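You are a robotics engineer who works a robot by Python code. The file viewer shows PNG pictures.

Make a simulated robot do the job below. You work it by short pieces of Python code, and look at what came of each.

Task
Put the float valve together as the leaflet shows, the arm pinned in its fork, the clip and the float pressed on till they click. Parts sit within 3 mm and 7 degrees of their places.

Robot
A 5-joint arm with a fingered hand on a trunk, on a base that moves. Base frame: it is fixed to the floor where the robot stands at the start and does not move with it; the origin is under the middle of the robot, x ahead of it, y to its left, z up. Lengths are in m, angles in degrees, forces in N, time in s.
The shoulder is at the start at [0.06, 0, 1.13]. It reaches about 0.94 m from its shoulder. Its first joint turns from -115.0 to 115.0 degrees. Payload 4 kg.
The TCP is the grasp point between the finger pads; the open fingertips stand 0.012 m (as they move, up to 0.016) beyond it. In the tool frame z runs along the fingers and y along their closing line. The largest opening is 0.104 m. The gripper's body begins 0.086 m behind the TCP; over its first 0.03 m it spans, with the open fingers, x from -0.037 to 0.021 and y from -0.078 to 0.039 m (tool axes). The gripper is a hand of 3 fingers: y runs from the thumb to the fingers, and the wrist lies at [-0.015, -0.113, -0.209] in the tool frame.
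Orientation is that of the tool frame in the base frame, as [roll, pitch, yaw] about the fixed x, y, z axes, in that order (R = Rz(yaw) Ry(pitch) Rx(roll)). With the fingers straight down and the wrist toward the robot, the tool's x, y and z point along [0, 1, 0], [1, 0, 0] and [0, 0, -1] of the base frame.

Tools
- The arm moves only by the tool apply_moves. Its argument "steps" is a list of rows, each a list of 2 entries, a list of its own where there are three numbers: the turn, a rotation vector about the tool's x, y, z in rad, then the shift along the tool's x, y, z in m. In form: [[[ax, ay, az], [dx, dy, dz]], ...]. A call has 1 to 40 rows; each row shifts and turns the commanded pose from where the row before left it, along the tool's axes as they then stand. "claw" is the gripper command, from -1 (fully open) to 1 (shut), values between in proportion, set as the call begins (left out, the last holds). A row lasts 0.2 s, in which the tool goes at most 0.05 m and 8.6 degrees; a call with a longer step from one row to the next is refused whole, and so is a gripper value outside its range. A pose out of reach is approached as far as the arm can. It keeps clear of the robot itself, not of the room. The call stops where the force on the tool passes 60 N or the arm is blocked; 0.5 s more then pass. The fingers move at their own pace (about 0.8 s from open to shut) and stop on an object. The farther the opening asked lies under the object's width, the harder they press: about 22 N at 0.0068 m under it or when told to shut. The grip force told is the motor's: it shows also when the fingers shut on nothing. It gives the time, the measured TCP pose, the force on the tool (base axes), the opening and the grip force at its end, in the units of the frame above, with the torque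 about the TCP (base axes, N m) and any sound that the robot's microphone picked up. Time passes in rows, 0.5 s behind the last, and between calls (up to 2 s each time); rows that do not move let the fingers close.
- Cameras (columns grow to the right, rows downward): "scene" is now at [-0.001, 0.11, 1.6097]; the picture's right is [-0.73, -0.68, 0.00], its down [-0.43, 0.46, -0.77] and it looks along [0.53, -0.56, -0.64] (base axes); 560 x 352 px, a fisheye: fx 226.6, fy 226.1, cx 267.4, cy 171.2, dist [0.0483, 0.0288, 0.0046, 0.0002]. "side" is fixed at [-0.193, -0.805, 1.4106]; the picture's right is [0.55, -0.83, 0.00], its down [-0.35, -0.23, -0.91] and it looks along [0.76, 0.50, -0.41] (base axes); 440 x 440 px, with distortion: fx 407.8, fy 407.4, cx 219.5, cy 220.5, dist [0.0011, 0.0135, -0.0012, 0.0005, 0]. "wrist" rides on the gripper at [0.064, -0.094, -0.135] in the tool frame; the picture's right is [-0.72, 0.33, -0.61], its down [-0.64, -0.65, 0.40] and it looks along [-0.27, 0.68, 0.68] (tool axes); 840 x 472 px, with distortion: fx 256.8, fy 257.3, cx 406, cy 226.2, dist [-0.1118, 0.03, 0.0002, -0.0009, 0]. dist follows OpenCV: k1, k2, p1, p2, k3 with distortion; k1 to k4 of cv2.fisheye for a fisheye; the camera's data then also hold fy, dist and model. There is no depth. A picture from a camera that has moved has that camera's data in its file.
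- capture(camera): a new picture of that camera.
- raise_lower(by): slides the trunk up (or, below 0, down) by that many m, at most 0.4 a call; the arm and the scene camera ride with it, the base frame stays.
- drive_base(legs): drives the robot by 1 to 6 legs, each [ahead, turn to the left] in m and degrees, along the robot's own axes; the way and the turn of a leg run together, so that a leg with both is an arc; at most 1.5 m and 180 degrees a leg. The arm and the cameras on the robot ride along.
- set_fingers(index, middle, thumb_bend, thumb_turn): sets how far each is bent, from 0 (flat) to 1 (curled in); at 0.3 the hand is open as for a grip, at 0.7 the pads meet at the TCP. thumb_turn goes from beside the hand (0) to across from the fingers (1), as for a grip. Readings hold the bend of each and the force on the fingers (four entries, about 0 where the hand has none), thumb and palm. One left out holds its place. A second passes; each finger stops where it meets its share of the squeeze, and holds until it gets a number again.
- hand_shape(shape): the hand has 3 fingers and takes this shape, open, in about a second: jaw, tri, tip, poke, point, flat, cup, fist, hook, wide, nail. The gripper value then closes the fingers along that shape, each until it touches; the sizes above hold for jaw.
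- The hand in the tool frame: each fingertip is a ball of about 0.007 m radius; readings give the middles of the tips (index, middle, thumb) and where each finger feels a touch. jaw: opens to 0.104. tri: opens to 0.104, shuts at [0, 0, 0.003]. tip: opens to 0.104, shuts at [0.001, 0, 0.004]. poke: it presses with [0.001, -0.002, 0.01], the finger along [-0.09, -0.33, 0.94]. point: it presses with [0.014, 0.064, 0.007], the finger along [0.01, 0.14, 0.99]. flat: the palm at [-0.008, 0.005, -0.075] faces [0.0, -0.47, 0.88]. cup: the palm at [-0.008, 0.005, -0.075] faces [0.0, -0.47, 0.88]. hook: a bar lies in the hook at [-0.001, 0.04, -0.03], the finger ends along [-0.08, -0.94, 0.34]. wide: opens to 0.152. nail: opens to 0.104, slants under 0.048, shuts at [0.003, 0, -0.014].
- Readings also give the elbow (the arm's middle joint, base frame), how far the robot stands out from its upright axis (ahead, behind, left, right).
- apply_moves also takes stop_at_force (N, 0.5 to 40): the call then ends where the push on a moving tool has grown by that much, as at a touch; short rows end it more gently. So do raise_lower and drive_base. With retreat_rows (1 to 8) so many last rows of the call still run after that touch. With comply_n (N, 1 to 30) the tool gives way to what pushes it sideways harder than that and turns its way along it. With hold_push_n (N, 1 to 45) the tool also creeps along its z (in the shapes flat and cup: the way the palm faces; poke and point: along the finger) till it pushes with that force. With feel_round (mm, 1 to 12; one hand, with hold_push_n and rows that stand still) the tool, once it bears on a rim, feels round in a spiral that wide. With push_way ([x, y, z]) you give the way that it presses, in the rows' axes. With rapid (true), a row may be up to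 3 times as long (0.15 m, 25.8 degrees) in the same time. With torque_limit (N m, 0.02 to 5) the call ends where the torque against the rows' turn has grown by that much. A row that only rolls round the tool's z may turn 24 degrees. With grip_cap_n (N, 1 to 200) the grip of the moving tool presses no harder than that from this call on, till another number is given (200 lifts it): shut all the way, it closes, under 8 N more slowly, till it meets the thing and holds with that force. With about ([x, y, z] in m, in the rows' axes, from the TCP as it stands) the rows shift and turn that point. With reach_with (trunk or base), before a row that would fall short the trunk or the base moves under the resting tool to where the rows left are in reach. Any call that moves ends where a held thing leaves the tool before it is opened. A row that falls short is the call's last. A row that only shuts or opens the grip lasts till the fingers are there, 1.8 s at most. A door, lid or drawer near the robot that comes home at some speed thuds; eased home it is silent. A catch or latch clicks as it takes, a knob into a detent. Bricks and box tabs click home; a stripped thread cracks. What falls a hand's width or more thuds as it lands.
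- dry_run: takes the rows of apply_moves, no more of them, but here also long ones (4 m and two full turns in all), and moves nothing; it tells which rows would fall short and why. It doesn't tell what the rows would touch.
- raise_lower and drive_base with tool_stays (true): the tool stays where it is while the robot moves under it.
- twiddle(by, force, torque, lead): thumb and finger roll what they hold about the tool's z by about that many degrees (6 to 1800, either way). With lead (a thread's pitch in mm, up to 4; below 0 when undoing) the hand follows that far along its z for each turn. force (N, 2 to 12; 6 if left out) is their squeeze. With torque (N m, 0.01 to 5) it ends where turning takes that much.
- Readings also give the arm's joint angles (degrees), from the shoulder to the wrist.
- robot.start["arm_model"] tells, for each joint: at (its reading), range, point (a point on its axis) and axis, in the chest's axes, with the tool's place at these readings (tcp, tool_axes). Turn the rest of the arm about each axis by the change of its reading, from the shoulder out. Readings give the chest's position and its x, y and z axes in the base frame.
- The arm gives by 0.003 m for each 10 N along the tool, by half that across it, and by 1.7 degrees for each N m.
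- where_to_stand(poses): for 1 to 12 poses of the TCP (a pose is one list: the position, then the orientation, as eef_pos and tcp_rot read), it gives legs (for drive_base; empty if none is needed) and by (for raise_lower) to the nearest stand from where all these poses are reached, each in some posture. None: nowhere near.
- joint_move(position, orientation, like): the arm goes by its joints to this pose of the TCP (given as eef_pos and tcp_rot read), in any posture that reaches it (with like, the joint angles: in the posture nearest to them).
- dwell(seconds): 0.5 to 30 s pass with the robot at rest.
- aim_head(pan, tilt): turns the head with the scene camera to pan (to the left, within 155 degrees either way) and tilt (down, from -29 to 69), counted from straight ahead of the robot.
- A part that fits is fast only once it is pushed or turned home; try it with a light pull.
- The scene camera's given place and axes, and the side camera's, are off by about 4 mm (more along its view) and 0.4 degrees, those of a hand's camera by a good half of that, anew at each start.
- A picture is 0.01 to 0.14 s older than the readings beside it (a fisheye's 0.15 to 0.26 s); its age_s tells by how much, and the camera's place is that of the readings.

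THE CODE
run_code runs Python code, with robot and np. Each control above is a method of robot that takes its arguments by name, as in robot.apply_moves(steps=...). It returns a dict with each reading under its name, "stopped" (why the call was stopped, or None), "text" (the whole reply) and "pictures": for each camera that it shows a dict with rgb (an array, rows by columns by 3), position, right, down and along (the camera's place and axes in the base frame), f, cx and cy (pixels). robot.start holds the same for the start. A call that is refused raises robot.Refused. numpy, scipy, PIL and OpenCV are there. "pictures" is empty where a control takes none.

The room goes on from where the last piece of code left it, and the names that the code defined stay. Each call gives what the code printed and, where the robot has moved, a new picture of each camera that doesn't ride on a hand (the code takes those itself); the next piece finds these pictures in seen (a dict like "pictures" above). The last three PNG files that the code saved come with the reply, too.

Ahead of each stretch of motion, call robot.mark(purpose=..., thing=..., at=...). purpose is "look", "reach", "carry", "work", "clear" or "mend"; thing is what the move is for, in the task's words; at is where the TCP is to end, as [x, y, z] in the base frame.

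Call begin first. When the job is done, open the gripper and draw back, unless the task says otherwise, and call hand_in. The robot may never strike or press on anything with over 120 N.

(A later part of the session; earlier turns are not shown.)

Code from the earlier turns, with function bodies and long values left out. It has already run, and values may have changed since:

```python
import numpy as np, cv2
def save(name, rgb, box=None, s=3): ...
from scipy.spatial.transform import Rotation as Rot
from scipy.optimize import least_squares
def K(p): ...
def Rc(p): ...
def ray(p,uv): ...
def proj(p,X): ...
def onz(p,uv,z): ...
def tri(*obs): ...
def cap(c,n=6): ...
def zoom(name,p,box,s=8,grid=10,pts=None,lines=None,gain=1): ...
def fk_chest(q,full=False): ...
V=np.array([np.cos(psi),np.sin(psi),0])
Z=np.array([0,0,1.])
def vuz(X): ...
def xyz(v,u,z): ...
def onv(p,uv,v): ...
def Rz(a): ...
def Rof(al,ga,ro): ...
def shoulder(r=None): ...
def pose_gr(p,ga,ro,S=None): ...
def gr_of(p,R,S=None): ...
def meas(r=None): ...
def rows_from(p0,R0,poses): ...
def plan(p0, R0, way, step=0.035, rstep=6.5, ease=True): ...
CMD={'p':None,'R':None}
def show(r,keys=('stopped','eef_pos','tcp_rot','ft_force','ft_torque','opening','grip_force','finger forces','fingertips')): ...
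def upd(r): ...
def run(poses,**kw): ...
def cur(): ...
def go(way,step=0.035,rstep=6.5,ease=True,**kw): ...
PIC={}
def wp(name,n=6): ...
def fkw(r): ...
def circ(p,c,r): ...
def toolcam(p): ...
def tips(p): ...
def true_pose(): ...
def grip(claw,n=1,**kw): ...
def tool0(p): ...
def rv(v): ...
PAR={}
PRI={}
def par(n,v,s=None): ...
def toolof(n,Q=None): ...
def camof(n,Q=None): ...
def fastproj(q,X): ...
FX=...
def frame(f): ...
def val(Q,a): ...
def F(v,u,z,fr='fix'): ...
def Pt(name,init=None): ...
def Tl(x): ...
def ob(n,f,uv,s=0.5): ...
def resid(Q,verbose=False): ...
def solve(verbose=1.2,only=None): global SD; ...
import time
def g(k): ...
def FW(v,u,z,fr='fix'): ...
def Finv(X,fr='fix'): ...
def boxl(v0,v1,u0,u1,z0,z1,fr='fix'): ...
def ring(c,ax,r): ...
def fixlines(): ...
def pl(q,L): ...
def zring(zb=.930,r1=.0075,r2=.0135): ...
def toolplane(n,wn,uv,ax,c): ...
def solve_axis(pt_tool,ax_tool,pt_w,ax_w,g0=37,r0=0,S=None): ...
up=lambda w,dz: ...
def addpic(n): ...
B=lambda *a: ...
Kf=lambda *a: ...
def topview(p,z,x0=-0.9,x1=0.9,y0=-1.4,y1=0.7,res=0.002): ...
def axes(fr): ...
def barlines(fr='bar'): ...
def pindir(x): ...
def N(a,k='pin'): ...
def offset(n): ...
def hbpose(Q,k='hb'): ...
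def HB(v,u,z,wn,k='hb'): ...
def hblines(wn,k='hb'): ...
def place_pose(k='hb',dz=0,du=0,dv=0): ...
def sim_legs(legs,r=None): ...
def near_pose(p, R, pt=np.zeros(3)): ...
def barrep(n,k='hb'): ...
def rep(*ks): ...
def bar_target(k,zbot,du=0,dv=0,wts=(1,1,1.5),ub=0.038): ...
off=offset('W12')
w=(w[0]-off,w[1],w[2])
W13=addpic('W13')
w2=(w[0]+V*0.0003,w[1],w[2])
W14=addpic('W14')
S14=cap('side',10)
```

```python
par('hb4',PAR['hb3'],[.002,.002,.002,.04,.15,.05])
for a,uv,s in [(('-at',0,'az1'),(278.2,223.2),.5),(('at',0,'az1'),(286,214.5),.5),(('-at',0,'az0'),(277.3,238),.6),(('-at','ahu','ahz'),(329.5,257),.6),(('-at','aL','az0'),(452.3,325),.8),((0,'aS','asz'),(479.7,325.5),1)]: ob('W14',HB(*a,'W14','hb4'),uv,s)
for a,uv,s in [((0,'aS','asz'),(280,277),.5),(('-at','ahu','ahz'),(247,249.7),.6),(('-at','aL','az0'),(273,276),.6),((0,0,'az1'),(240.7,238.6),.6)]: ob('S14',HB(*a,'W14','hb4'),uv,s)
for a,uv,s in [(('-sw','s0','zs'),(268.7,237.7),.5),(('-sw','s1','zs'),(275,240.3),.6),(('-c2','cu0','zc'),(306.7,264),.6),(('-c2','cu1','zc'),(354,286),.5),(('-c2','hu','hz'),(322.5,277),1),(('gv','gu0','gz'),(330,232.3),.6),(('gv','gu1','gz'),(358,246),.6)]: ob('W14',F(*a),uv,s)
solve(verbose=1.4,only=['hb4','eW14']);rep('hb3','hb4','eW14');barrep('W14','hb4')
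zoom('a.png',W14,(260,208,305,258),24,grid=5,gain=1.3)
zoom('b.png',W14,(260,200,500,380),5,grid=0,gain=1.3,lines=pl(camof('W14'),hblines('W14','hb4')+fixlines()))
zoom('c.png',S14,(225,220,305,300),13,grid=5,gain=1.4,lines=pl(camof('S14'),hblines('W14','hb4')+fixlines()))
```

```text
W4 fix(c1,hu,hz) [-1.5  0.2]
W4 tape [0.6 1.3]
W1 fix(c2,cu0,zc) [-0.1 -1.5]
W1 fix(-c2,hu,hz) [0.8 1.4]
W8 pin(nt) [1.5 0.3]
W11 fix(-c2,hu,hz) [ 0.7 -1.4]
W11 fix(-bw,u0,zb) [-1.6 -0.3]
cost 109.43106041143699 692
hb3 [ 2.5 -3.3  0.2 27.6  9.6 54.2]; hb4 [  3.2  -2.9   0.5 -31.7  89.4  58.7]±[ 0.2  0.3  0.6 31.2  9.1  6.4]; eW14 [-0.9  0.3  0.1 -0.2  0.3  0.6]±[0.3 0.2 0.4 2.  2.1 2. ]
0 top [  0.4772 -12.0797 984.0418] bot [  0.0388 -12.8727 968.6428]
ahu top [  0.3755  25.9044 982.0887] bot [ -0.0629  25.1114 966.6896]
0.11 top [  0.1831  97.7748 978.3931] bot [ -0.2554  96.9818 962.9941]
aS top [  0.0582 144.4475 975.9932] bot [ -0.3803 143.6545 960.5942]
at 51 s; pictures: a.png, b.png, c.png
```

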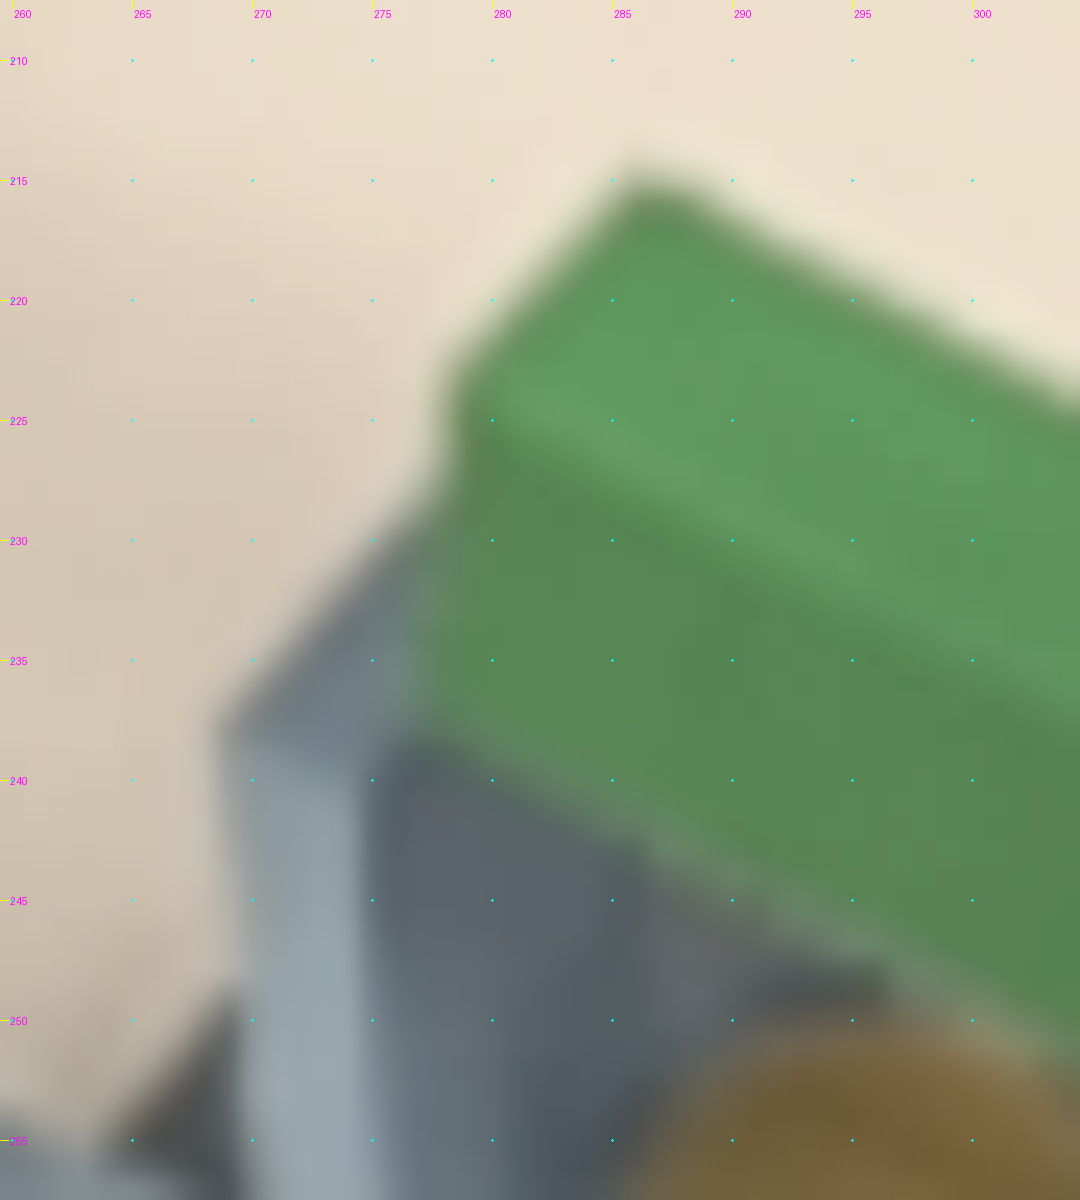

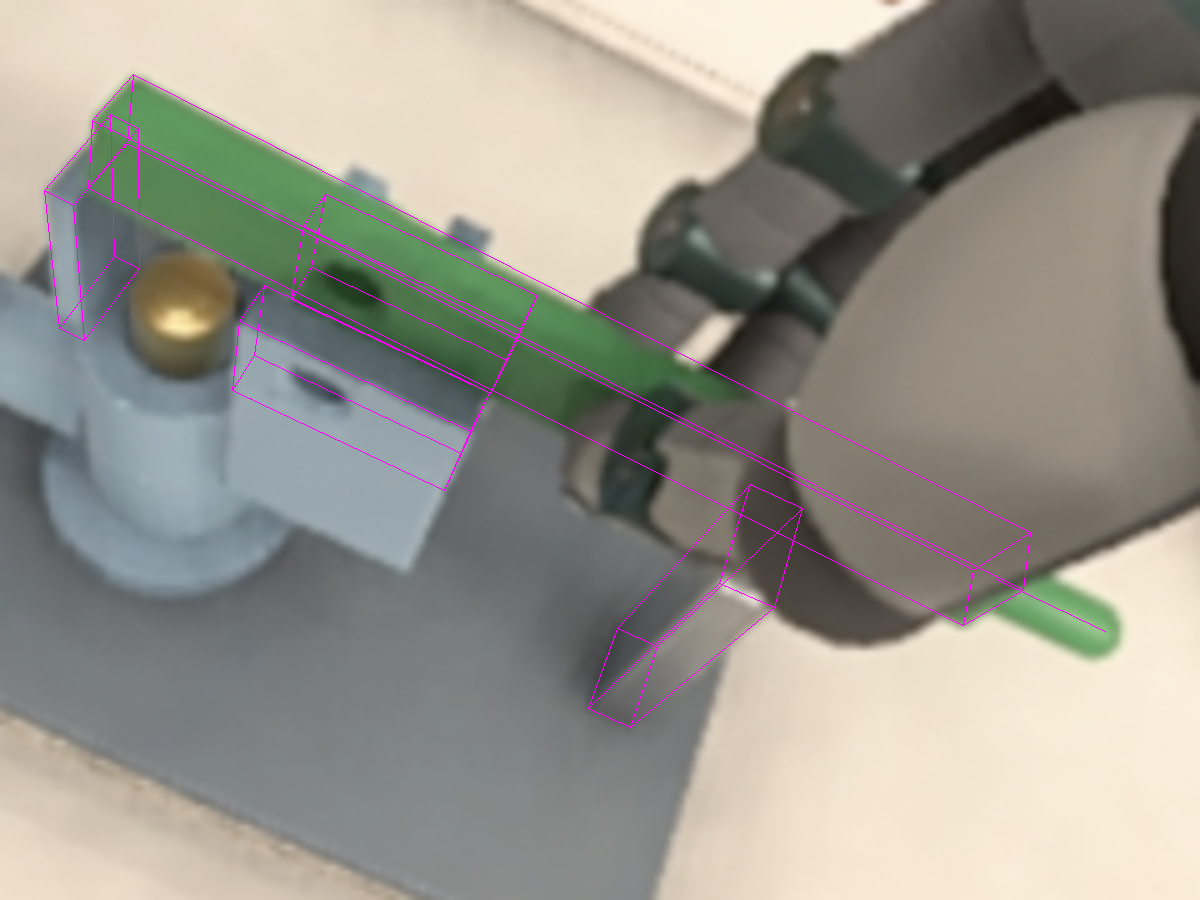

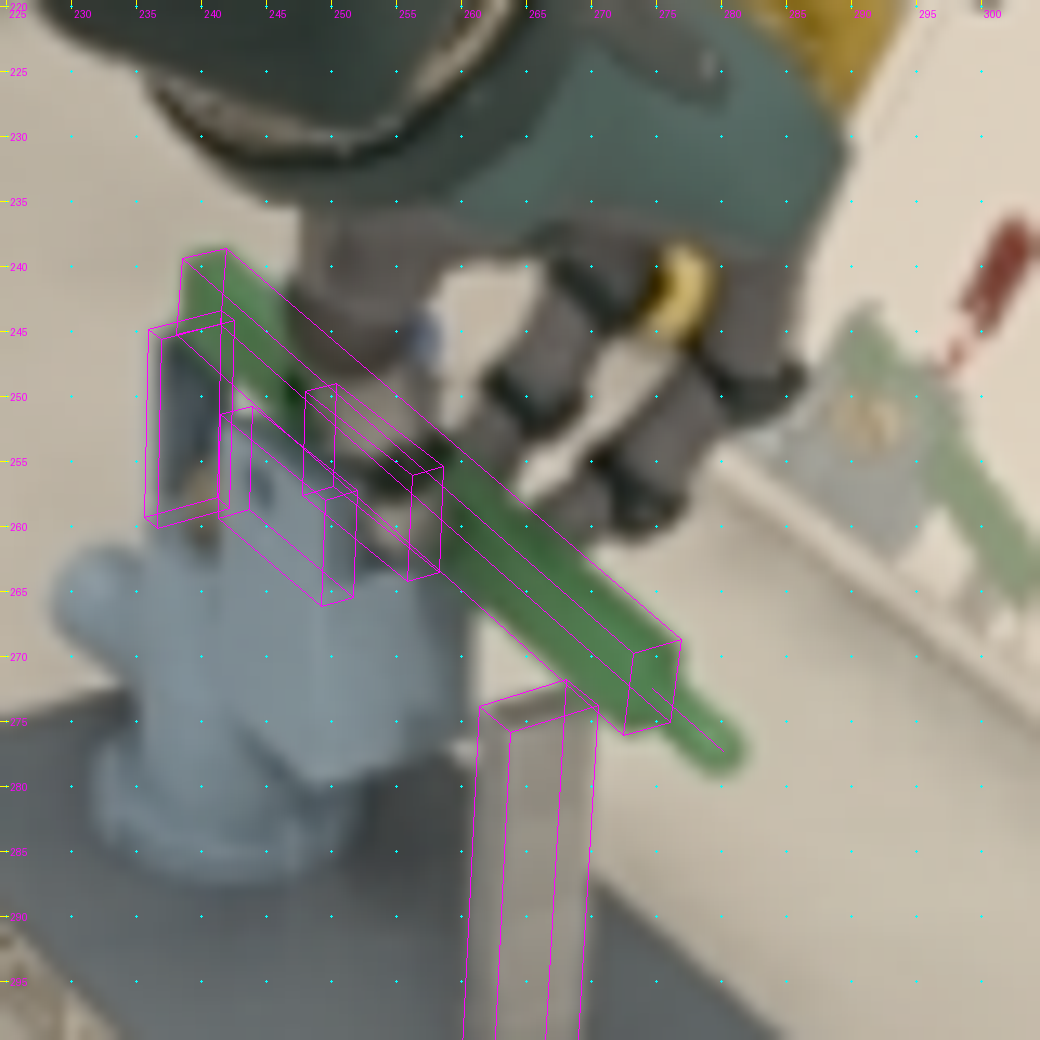

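```python
vf,uf=axes('fix')
p14=toolof('W14')[0]
CMD['p']=p14;CMD['R']=pose_gr(p14,w2[1],w2[2])
robot.mark(purpose='mend',thing='arm',at=np.round(p14+uf*0.002-Z*0.015,3).tolist())
wq=(p14+uf*0.0022,w2[1],w2[2])
r=go([up(wq,0.0005),up(wq,-0.004),(wq[0]-uf*0.0005-Z*0.018,wq[1],wq[2])],step=0.003,ease=False,stop_at_force=3)
W15=addpic('W15');PRI['eW15']=PRI['eW11']
zoom('a.png',W15,(255,195,375,325),9,grid=5,gain=1.2)
zoom('b.png',W15,(260,190,500,380),5,grid=0,gain=1.3,lines=pl(camof('W15'),hblines('W15','hb4')+fixlines()))
barrep('W15','hb4')
S15=cap('side',10);PIC['S15']=S15
zoom('c.png',S15,(225,220,305,300),13,grid=5,gain=1.4)
```

```text
err mm [-0.2713 -2.3416  4.5236] deg [-0.1905  0.1799 -0.0752]
stopped: stopped in row 7: the force on the tool changed by as much as was asked; the commanded pose now lies on the row's line, as far along as the tool got | eef_pos: [0.4928, -0.4615, 0.9628] | tcp_rot: [179.8, -18.8, 58.6] | ft_force: [0.1, -0.3, 1.4] | ft_torque: [-0.01, 0.01, 0.0] | opening: 0.0037 | grip_force: 18.2 | finger forces: [14.0, 5.6, 0.0, 0.0, 19.9, 0.0] | fingertips: [[0.0088, 0.006, 0.0044], [-0.0103, 0.007, 0.0037], [0.0015, -0.0128, 0.0021]]
tool [ 0.4926 -0.4619  0.9631] cmd None diff None
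0 top [  1.5599  -7.7815 970.5453] bot [  1.1674  -8.509  955.1419]
ahu top [  1.3734  30.2104 968.7556] bot [  0.9809  29.4828 953.3521]
0.11 top [  1.0205 102.0954 965.3692] bot [  0.6279 101.3678 949.9657]
aS top [  0.7913 148.7775 963.17  ] bot [  0.3987 148.05   947.7665]
at 54 s; pictures: scene, side, a.png, b.png, c.png
```

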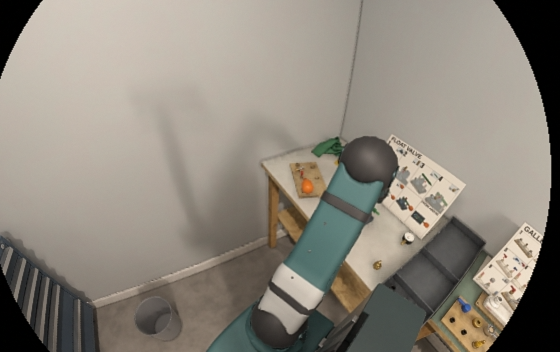

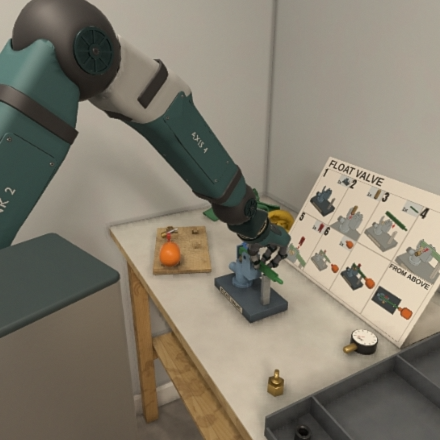

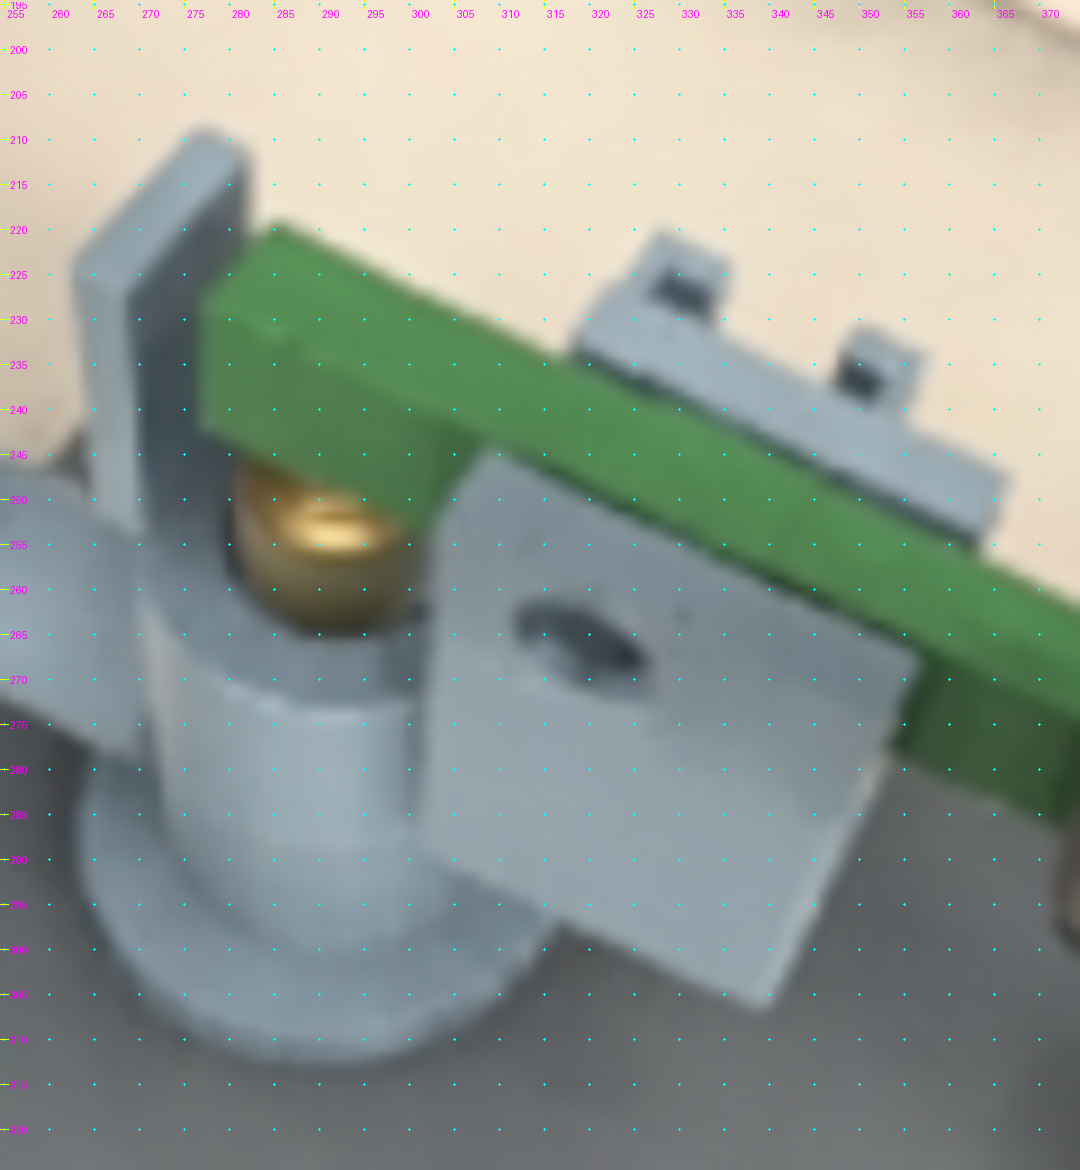

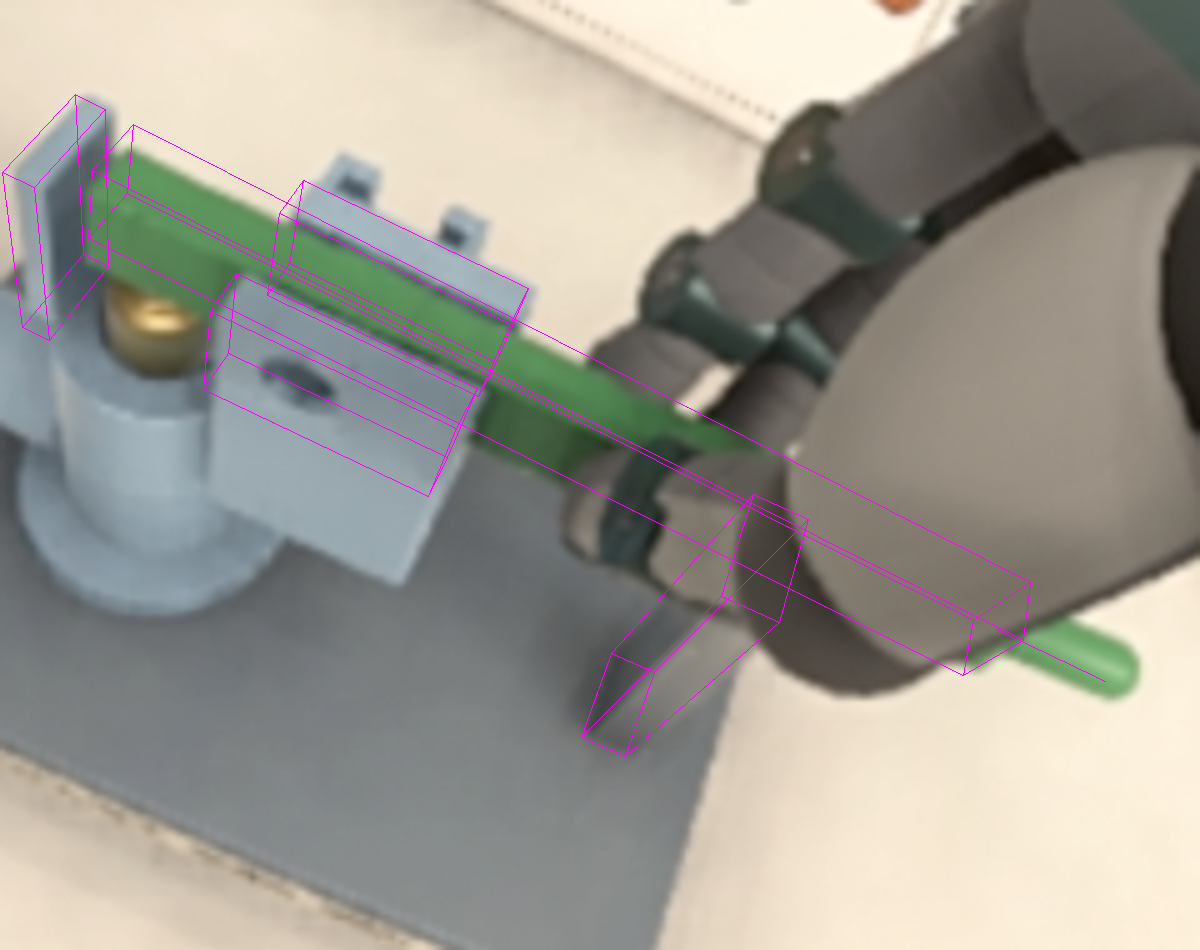

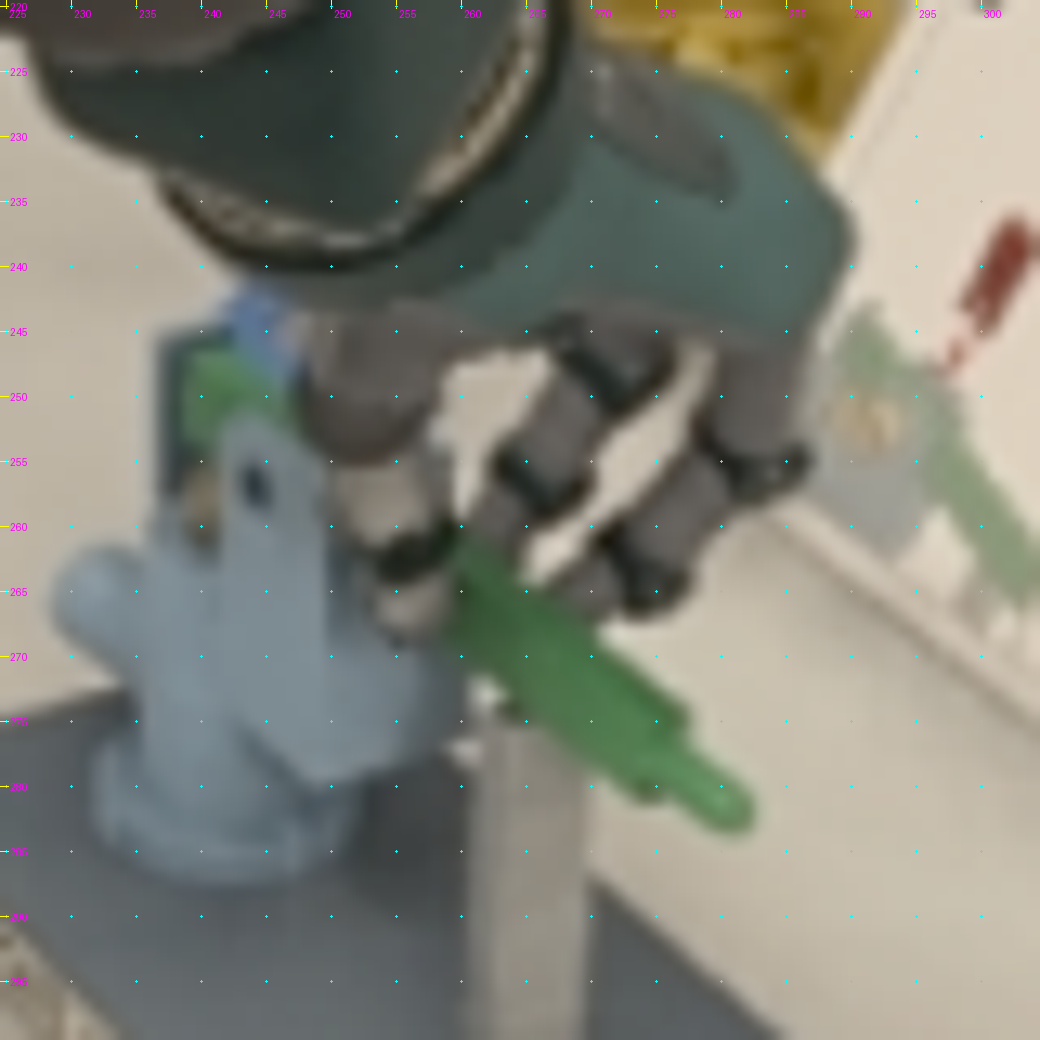

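```python
par('hb5',PAR['hb3'],[.002,.002,.002,.04,.15,.05])
for a,uv,s in [(('-at',0,'az1'),(276.7,228),.5),(('at',0,'az1'),(285,218.5),.5),(('-at',0,'az0'),(276.7,242),.6),(('-at','aL','az0'),(455,323.7),.8),((0,'aS','asz'),(483.5,323.8),1)]: ob('W15',HB(*a,'W15','hb5'),uv,s)
for a,uv,s in [((0,'aS','asz'),(280.8,281.8),.5),(('-at','aL','az0'),(273.8,281.5),.6),((0,0,'az1'),(240.5,246.7),.6)]: ob('S15',HB(*a,'W15','hb5'),uv,s)
for a,uv,s in [(('sw','s0','zs'),(277,208),.5),(('sw','s1','zs'),(283,211.3),.5),(('-sw','s0','zs'),(262.3,224),.5),(('-sw','s1','zs'),(268.5,227.3),.5),(('-c1','cu0','zc'),(308.7,244),.5),(('-c2','cu0','zc'),(303,251.5),.7),(('-c1','cu1','zc'),(357.3,267.5),.5),(('c2','cu1','zc'),(367.2,247.7),.5),(('c1','cu1','zc'),(363.5,255.3),.5),(('c1','cu0','zc'),(317.8,232.5),.6),
 (('gv','gu0','gz'),(327.8,219.7),.5),(('gv','gl0','gz'),(336.3,223.7),.5),(('gv','gl1','gz'),(349.7,230.2),.5),(('gv','gu1','gz'),(358,234),.5),(('-c2','hu','hz'),(319.2,267),.6)]: ob('W15',F(*a),uv,s)
t=time.time();solve(verbose=1.6);print(time.time()-t)
rep('mount','eW15','hb5','at','az0','az1','aL','aS','ahu','ahz','asz');rep('fix',*FX,'zr','gv','gu0','gl0','gl1','gu1','gz');barrep('W15','hb5')
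```

```text
W4 fix(c1,hu,hz) [-1.7  0.1]
W11 fix(-bw,u0,zb) [-1.6 -0.4]
cost 115.11285785535766 546
24.696680545806885
mount [ 0.4 -1.2 -1.7  1.3 -0.3 -0.3]±[0.5 0.7 0.8 1.6 1.3 1.3]; eW15 [ 0.3  1.  -0.3 -0.5  0.6  0.8]±[0.4 0.4 0.4 2.  2.1 1.9]; hb5 [  2.9  -3.4   0.2 -13.5  43.9  66.4]±[ 0.5  0.7  0.7 28.7 11.7  7.4]; at [4.5]±[0.1]; az0 [870.8]±[1.]; az1 [886.6]±[0.9]; aL [137.7]±[0.4]; aS [156.4]±[0.5]; ahu [37.8]±[0.3]; ahz [879.2]±[1.]; asz [878.9]±[1.]
fix [ 524.2 -393.1 -489.7]±[0.5 0.7 1.9]; bw [49.1]±[0.2]; u0 [-49.1]±[0.4]; u1 [114.]±[0.5]; zb [874.]±[0.9]; zt [853.5]±[1.2]; sw [7.6]±[0.1]; s0 [-17.5]±[0.2]; s1 [-13.]±[0.]; zs [968.4]±[0.8]; c1 [5.4]±[0.1]; c2 [12.]±[0.1]; cu0 [14.1]±[0.2]; cu1 [48.1]±[0.2]; zc [967.5]±[0.8]; pw [8.5]±[0.1]; p0 [90.5]±[0.4]; p1 [99.6]±[0.4]; zp [949.6]±[0.8]; hu [26.4]±[0.3]; hz [959.6]±[0.8]; zr [935.8]±[0.9]; gv [20.5]±[0.3]; gu0 [14.3]±[0.2]; gl0 [21.]±[0.3]; gl1 [31.5]±[0.3]; gu1 [38.]±[0.3]; gz [964.8]±[0.8]
0 top [ -0.2659  -9.237  966.7611] bot [ -0.4118  -9.2421 951.0342]
ahu top [ -0.073   28.5561 966.7472] bot [ -0.2188  28.5511 951.0204]
0.11 top [  0.2956 100.7615 966.7208] bot [  0.1498 100.7565 950.9939]
aS top [  0.5326 147.183  966.7038] bot [  0.3868 147.178  950.9769]
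at 54 s; pictures: none, as the robot has not moved
```

```python
p15=toolof('W15')[0];CMD['p']=p15;CMD['R']=pose_gr(p15,w2[1],w2[2])
robot.mark(purpose='carry',thing='arm',at=np.round(p15-uf*0.002,3).tolist())
wq=(p15-uf*0.0021+Z*0.0002,w2[1],w2[2])
r=go([wq],step=0.0012,ease=False,stop_at_force=3)
W16=addpic('W16');PRI['eW16']=PRI['eW11']
zoom('a.png',W16,(255,195,375,325),9,grid=5,gain=1.2)
```

```text
err mm [-1.3698 -1.049  -0.7641] deg [-0.0561  0.2086 -0.1263]
stopped: None | eef_pos: [0.4925, -0.4601, 0.9623] | tcp_rot: [179.9, -18.9, 58.6] | ft_force: [0.1, -0.8, 0.3] | ft_torque: [-0.02, -0.03, -0.05] | opening: 0.0037 | grip_force: 17.8 | finger forces: [14.4, 5.4, 0.0, 0.1, 19.3, 0.1] | fingertips: [[0.0088, 0.006, 0.0044], [-0.0103, 0.007, 0.0037], [0.0015, -0.0128, 0.0021]]
tool [ 0.4932 -0.4601  0.9622] cmd [ 0.4939 -0.4591  0.9631] diff [-0.6391 -1.0075 -0.8526]
at 54 s; pictures: scene, side, a.png
```

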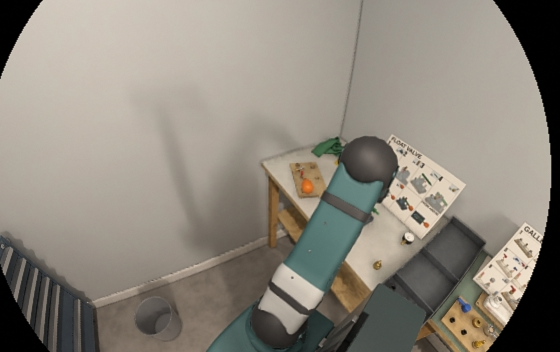

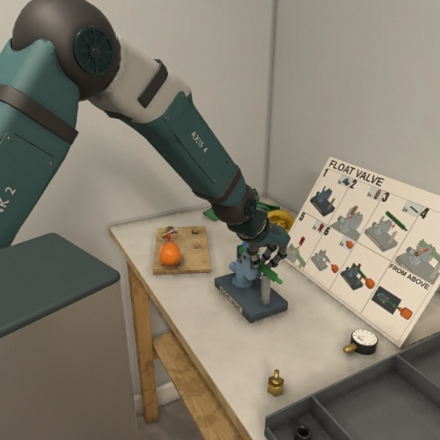

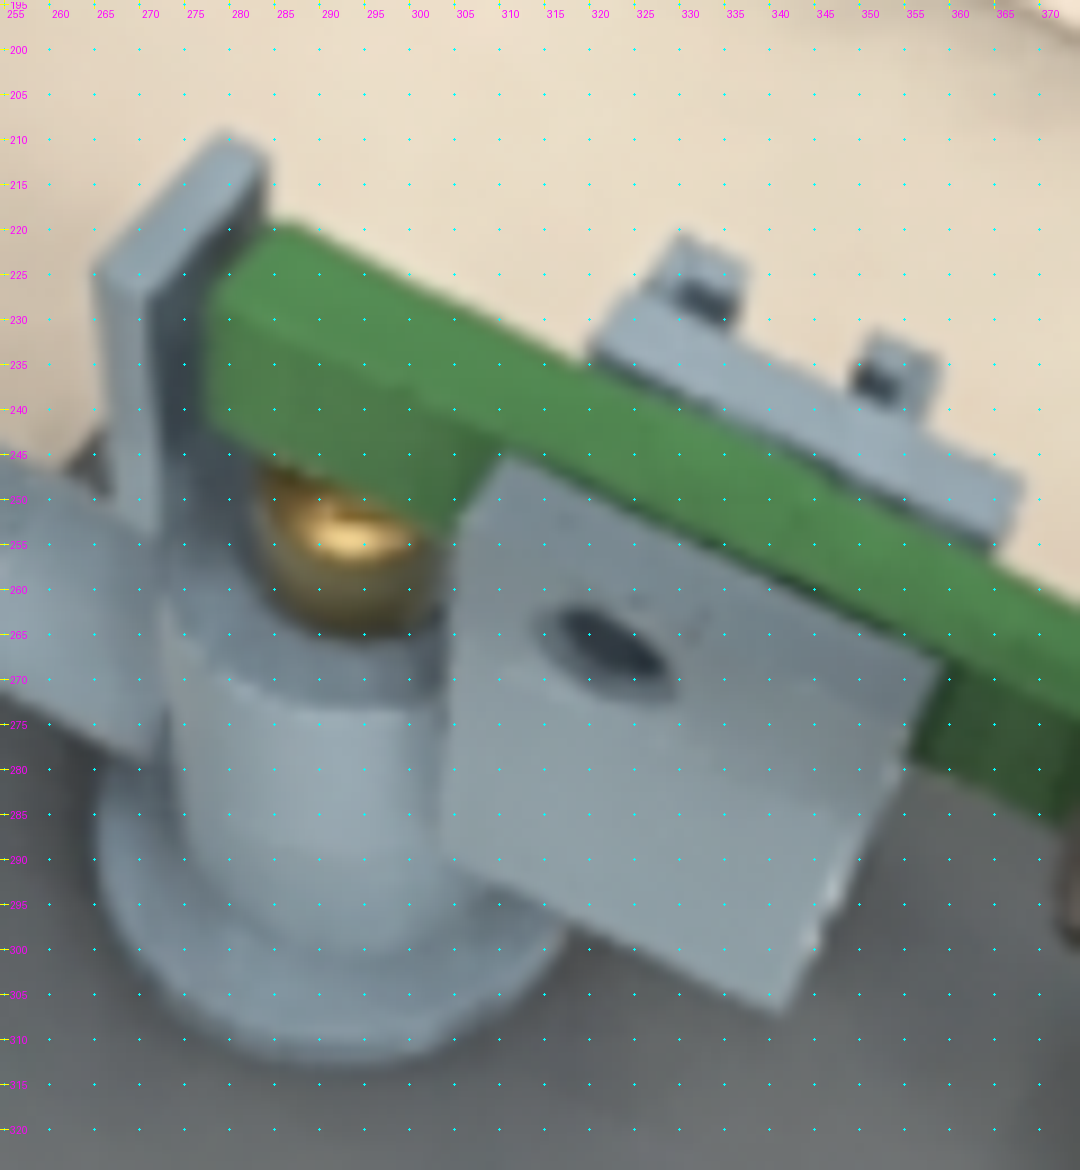

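```python
wq=(wq[0]-uf*0.0011,wq[1],wq[2])
r=go([wq],step=0.0012,ease=False,stop_at_force=3)
W17=addpic('W17');PRI['eW17']=PRI['eW11']
zoom('a.png',W17,(255,195,375,325),9,grid=5,gain=1.2)
def shift(pa,pb,box):
    a=cv2.cvtColor(pa['rgb'],cv2.COLOR_RGB2GRAY).astype(np.float32);b=cv2.cvtColor(pb['rgb'],cv2.COLOR_RGB2GRAY).astype(np.float32)
    x0,y0,x1,y1=box;M=np.array([[1,0,x0],[0,1,y0]],np.float32)
    cc,M=cv2.findTransformECC(a[y0:y1,x0:x1],b,M,cv2.MOTION_TRANSLATION,(3,100,1e-5),None,1);return M[:,2]-[x0,y0],round(cc,3)
for P_ in (W16,W17):
    print('guide',shift(W15,P_,(322,214,364,232)),'body',shift(W15,P_,(258,275,350,316)),'stop',shift(W15,P_,(258,204,280,226)),'spigot',shift(W15,P_,(470,318,492,334)))
```

```text
err mm [-0.0866 -0.7201 -0.4641] deg [ 0.2     0.0529 -0.1303]
stopped: None | eef_pos: [0.4943, -0.4588, 0.9626] | tcp_rot: [179.9, -19.2, 58.7] | ft_force: [-0.1, -1.0, 1.5] | ft_torque: [-0.03, -0.01, -0.02] | opening: 0.0037 | grip_force: 17.5 | finger forces: [14.4, 5.5, 0.1, 0.0, 19.3, 0.0] | fingertips: [[0.0088, 0.006, 0.0044], [-0.0103, 0.007, 0.0037], [0.0015, -0.0128, 0.0021]]
tool [ 0.4943 -0.459   0.9622] cmd [ 0.4944 -0.4581  0.9631] diff [-0.1328 -0.8729 -0.8304]
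guide (array([2.172 , 0.6817]), 0.993) body (array([1.7741, 0.2479]), 0.991) stop (array([2.3188, 0.6149]), 0.995) spigot (array([-0.0392,  0.7381]), 0.998)
guide (array([3.7114, 1.5856]), 0.995) body (array([3.321 , 1.1407]), 0.99) stop (array([4.0164, 1.5939]), 0.994) spigot (array([0.0573, 0.4364]), 0.998)
at 55 s; pictures: scene, side, a.png
```

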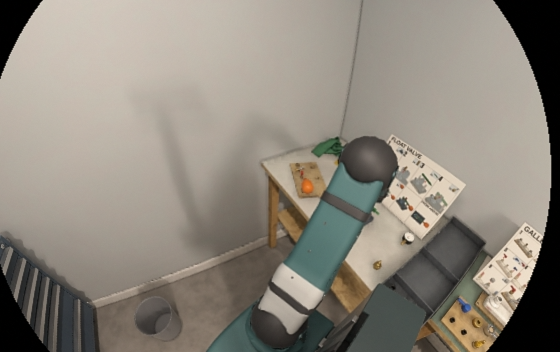

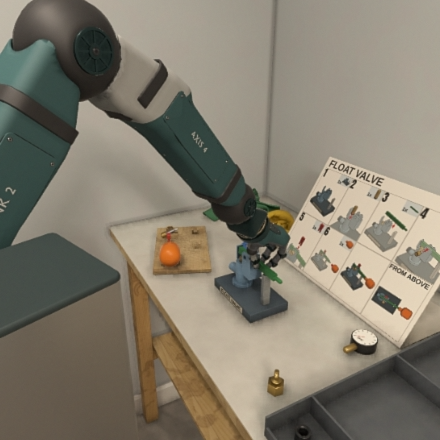

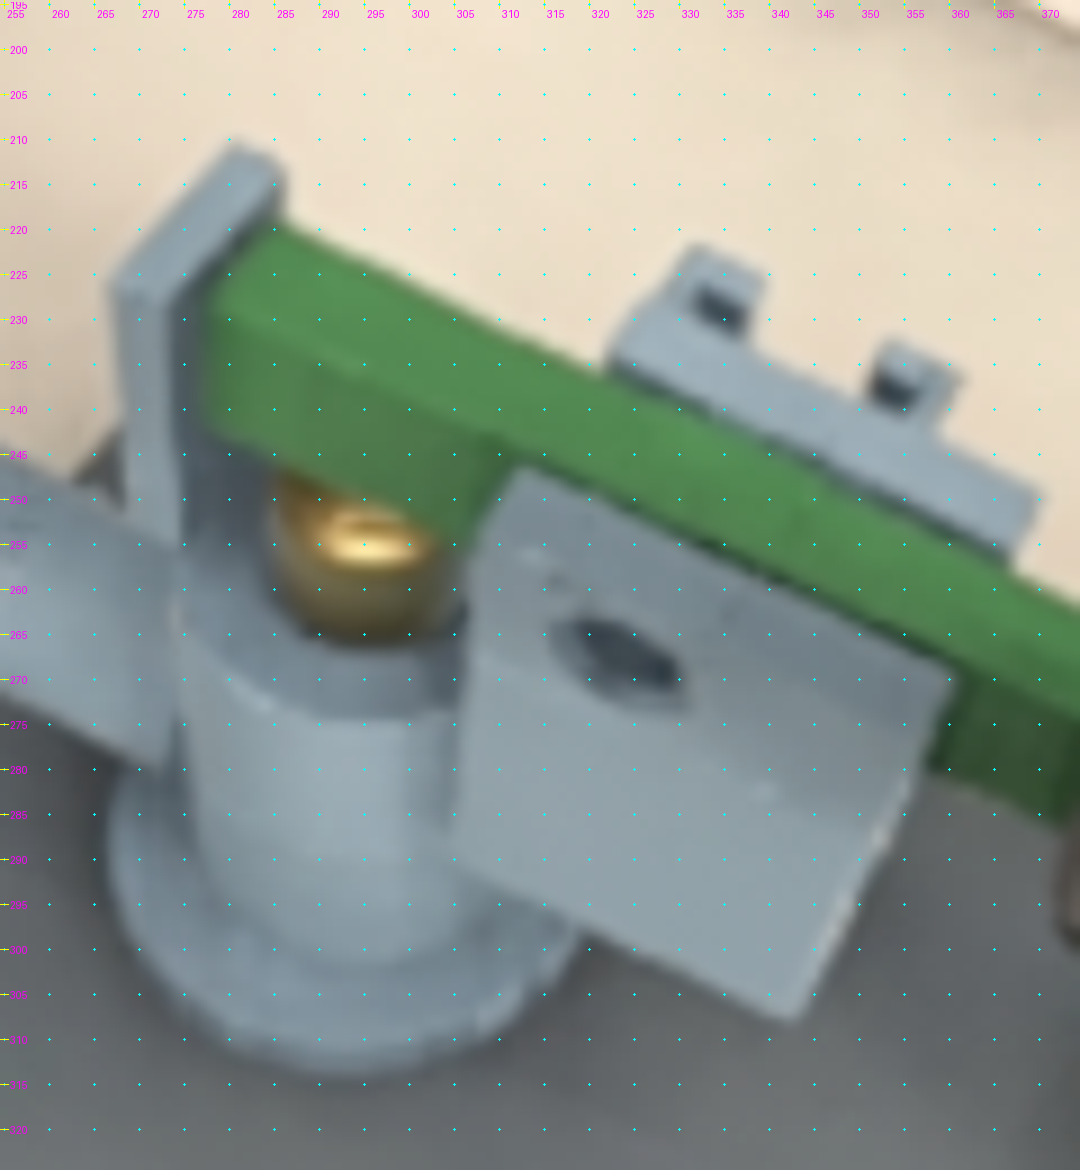

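```python
robot.mark(purpose='clear',thing='arm',at=np.round(wq[0]+Z*0.05,3).tolist())
r=grip(0.4)
r=go([up(wq,0.015),(wq[0]+Z*0.048-uf*0.005-vf*0.01,wq[1],wq[2])],step=0.02)
W18=addpic('W18');PRI['eW18']=PRI['eW11']
save('a.png',W18['rgb'],None,1.6)
zoom('b.png',W18,(255,225,375,335),10,grid=5,gain=1.2)
S18=cap('side',10);PIC['S18']=S18
zoom('c.png',S18,(225,220,305,300),13,grid=5,gain=1.4)
```

```text
stopped: None | eef_pos: [0.4943, -0.4584, 0.9624] | tcp_rot: [179.9, -19.2, 58.8] | ft_force: [-0.4, 0.0, 0.6] | ft_torque: [0.0, -0.02, -0.03] | opening: 0.0317 | grip_force: 0.1 | finger forces: [0.0, 0.0, 0.0, 0.1, 0.0, 0.0] | fingertips: [[0.0062, 0.0234, 0.0038], [-0.0113, 0.0225, 0.0039], [-0.0003, -0.0238, 0.0032]]
err mm [-1.0078  0.2681 -0.1641] deg [ 0.0652  0.0249 -0.1315]
stopped: None | eef_pos: [0.4869, -0.4487, 1.0109] | tcp_rot: [179.8, -19.1, 59.5] | ft_force: [-0.3, -0.1, 0.0] | ft_torque: [0.01, 0.0, 0.04] | opening: 0.0318 | grip_force: 0.0 | finger forces: [0.1, 0.0, 0.1, 0.0, 0.0, 0.1] | fingertips: [[0.0062, 0.0234, 0.0038], [-0.0113, 0.0225, 0.0039], [0.0006, -0.0228, 0.003]]
tool [ 0.4867 -0.4496  1.0117] cmd [ 0.4879 -0.449   1.0111] diff [-1.2506 -0.6366  0.6034]
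at 57 s; pictures: scene, side, a.png, b.png, c.png
```

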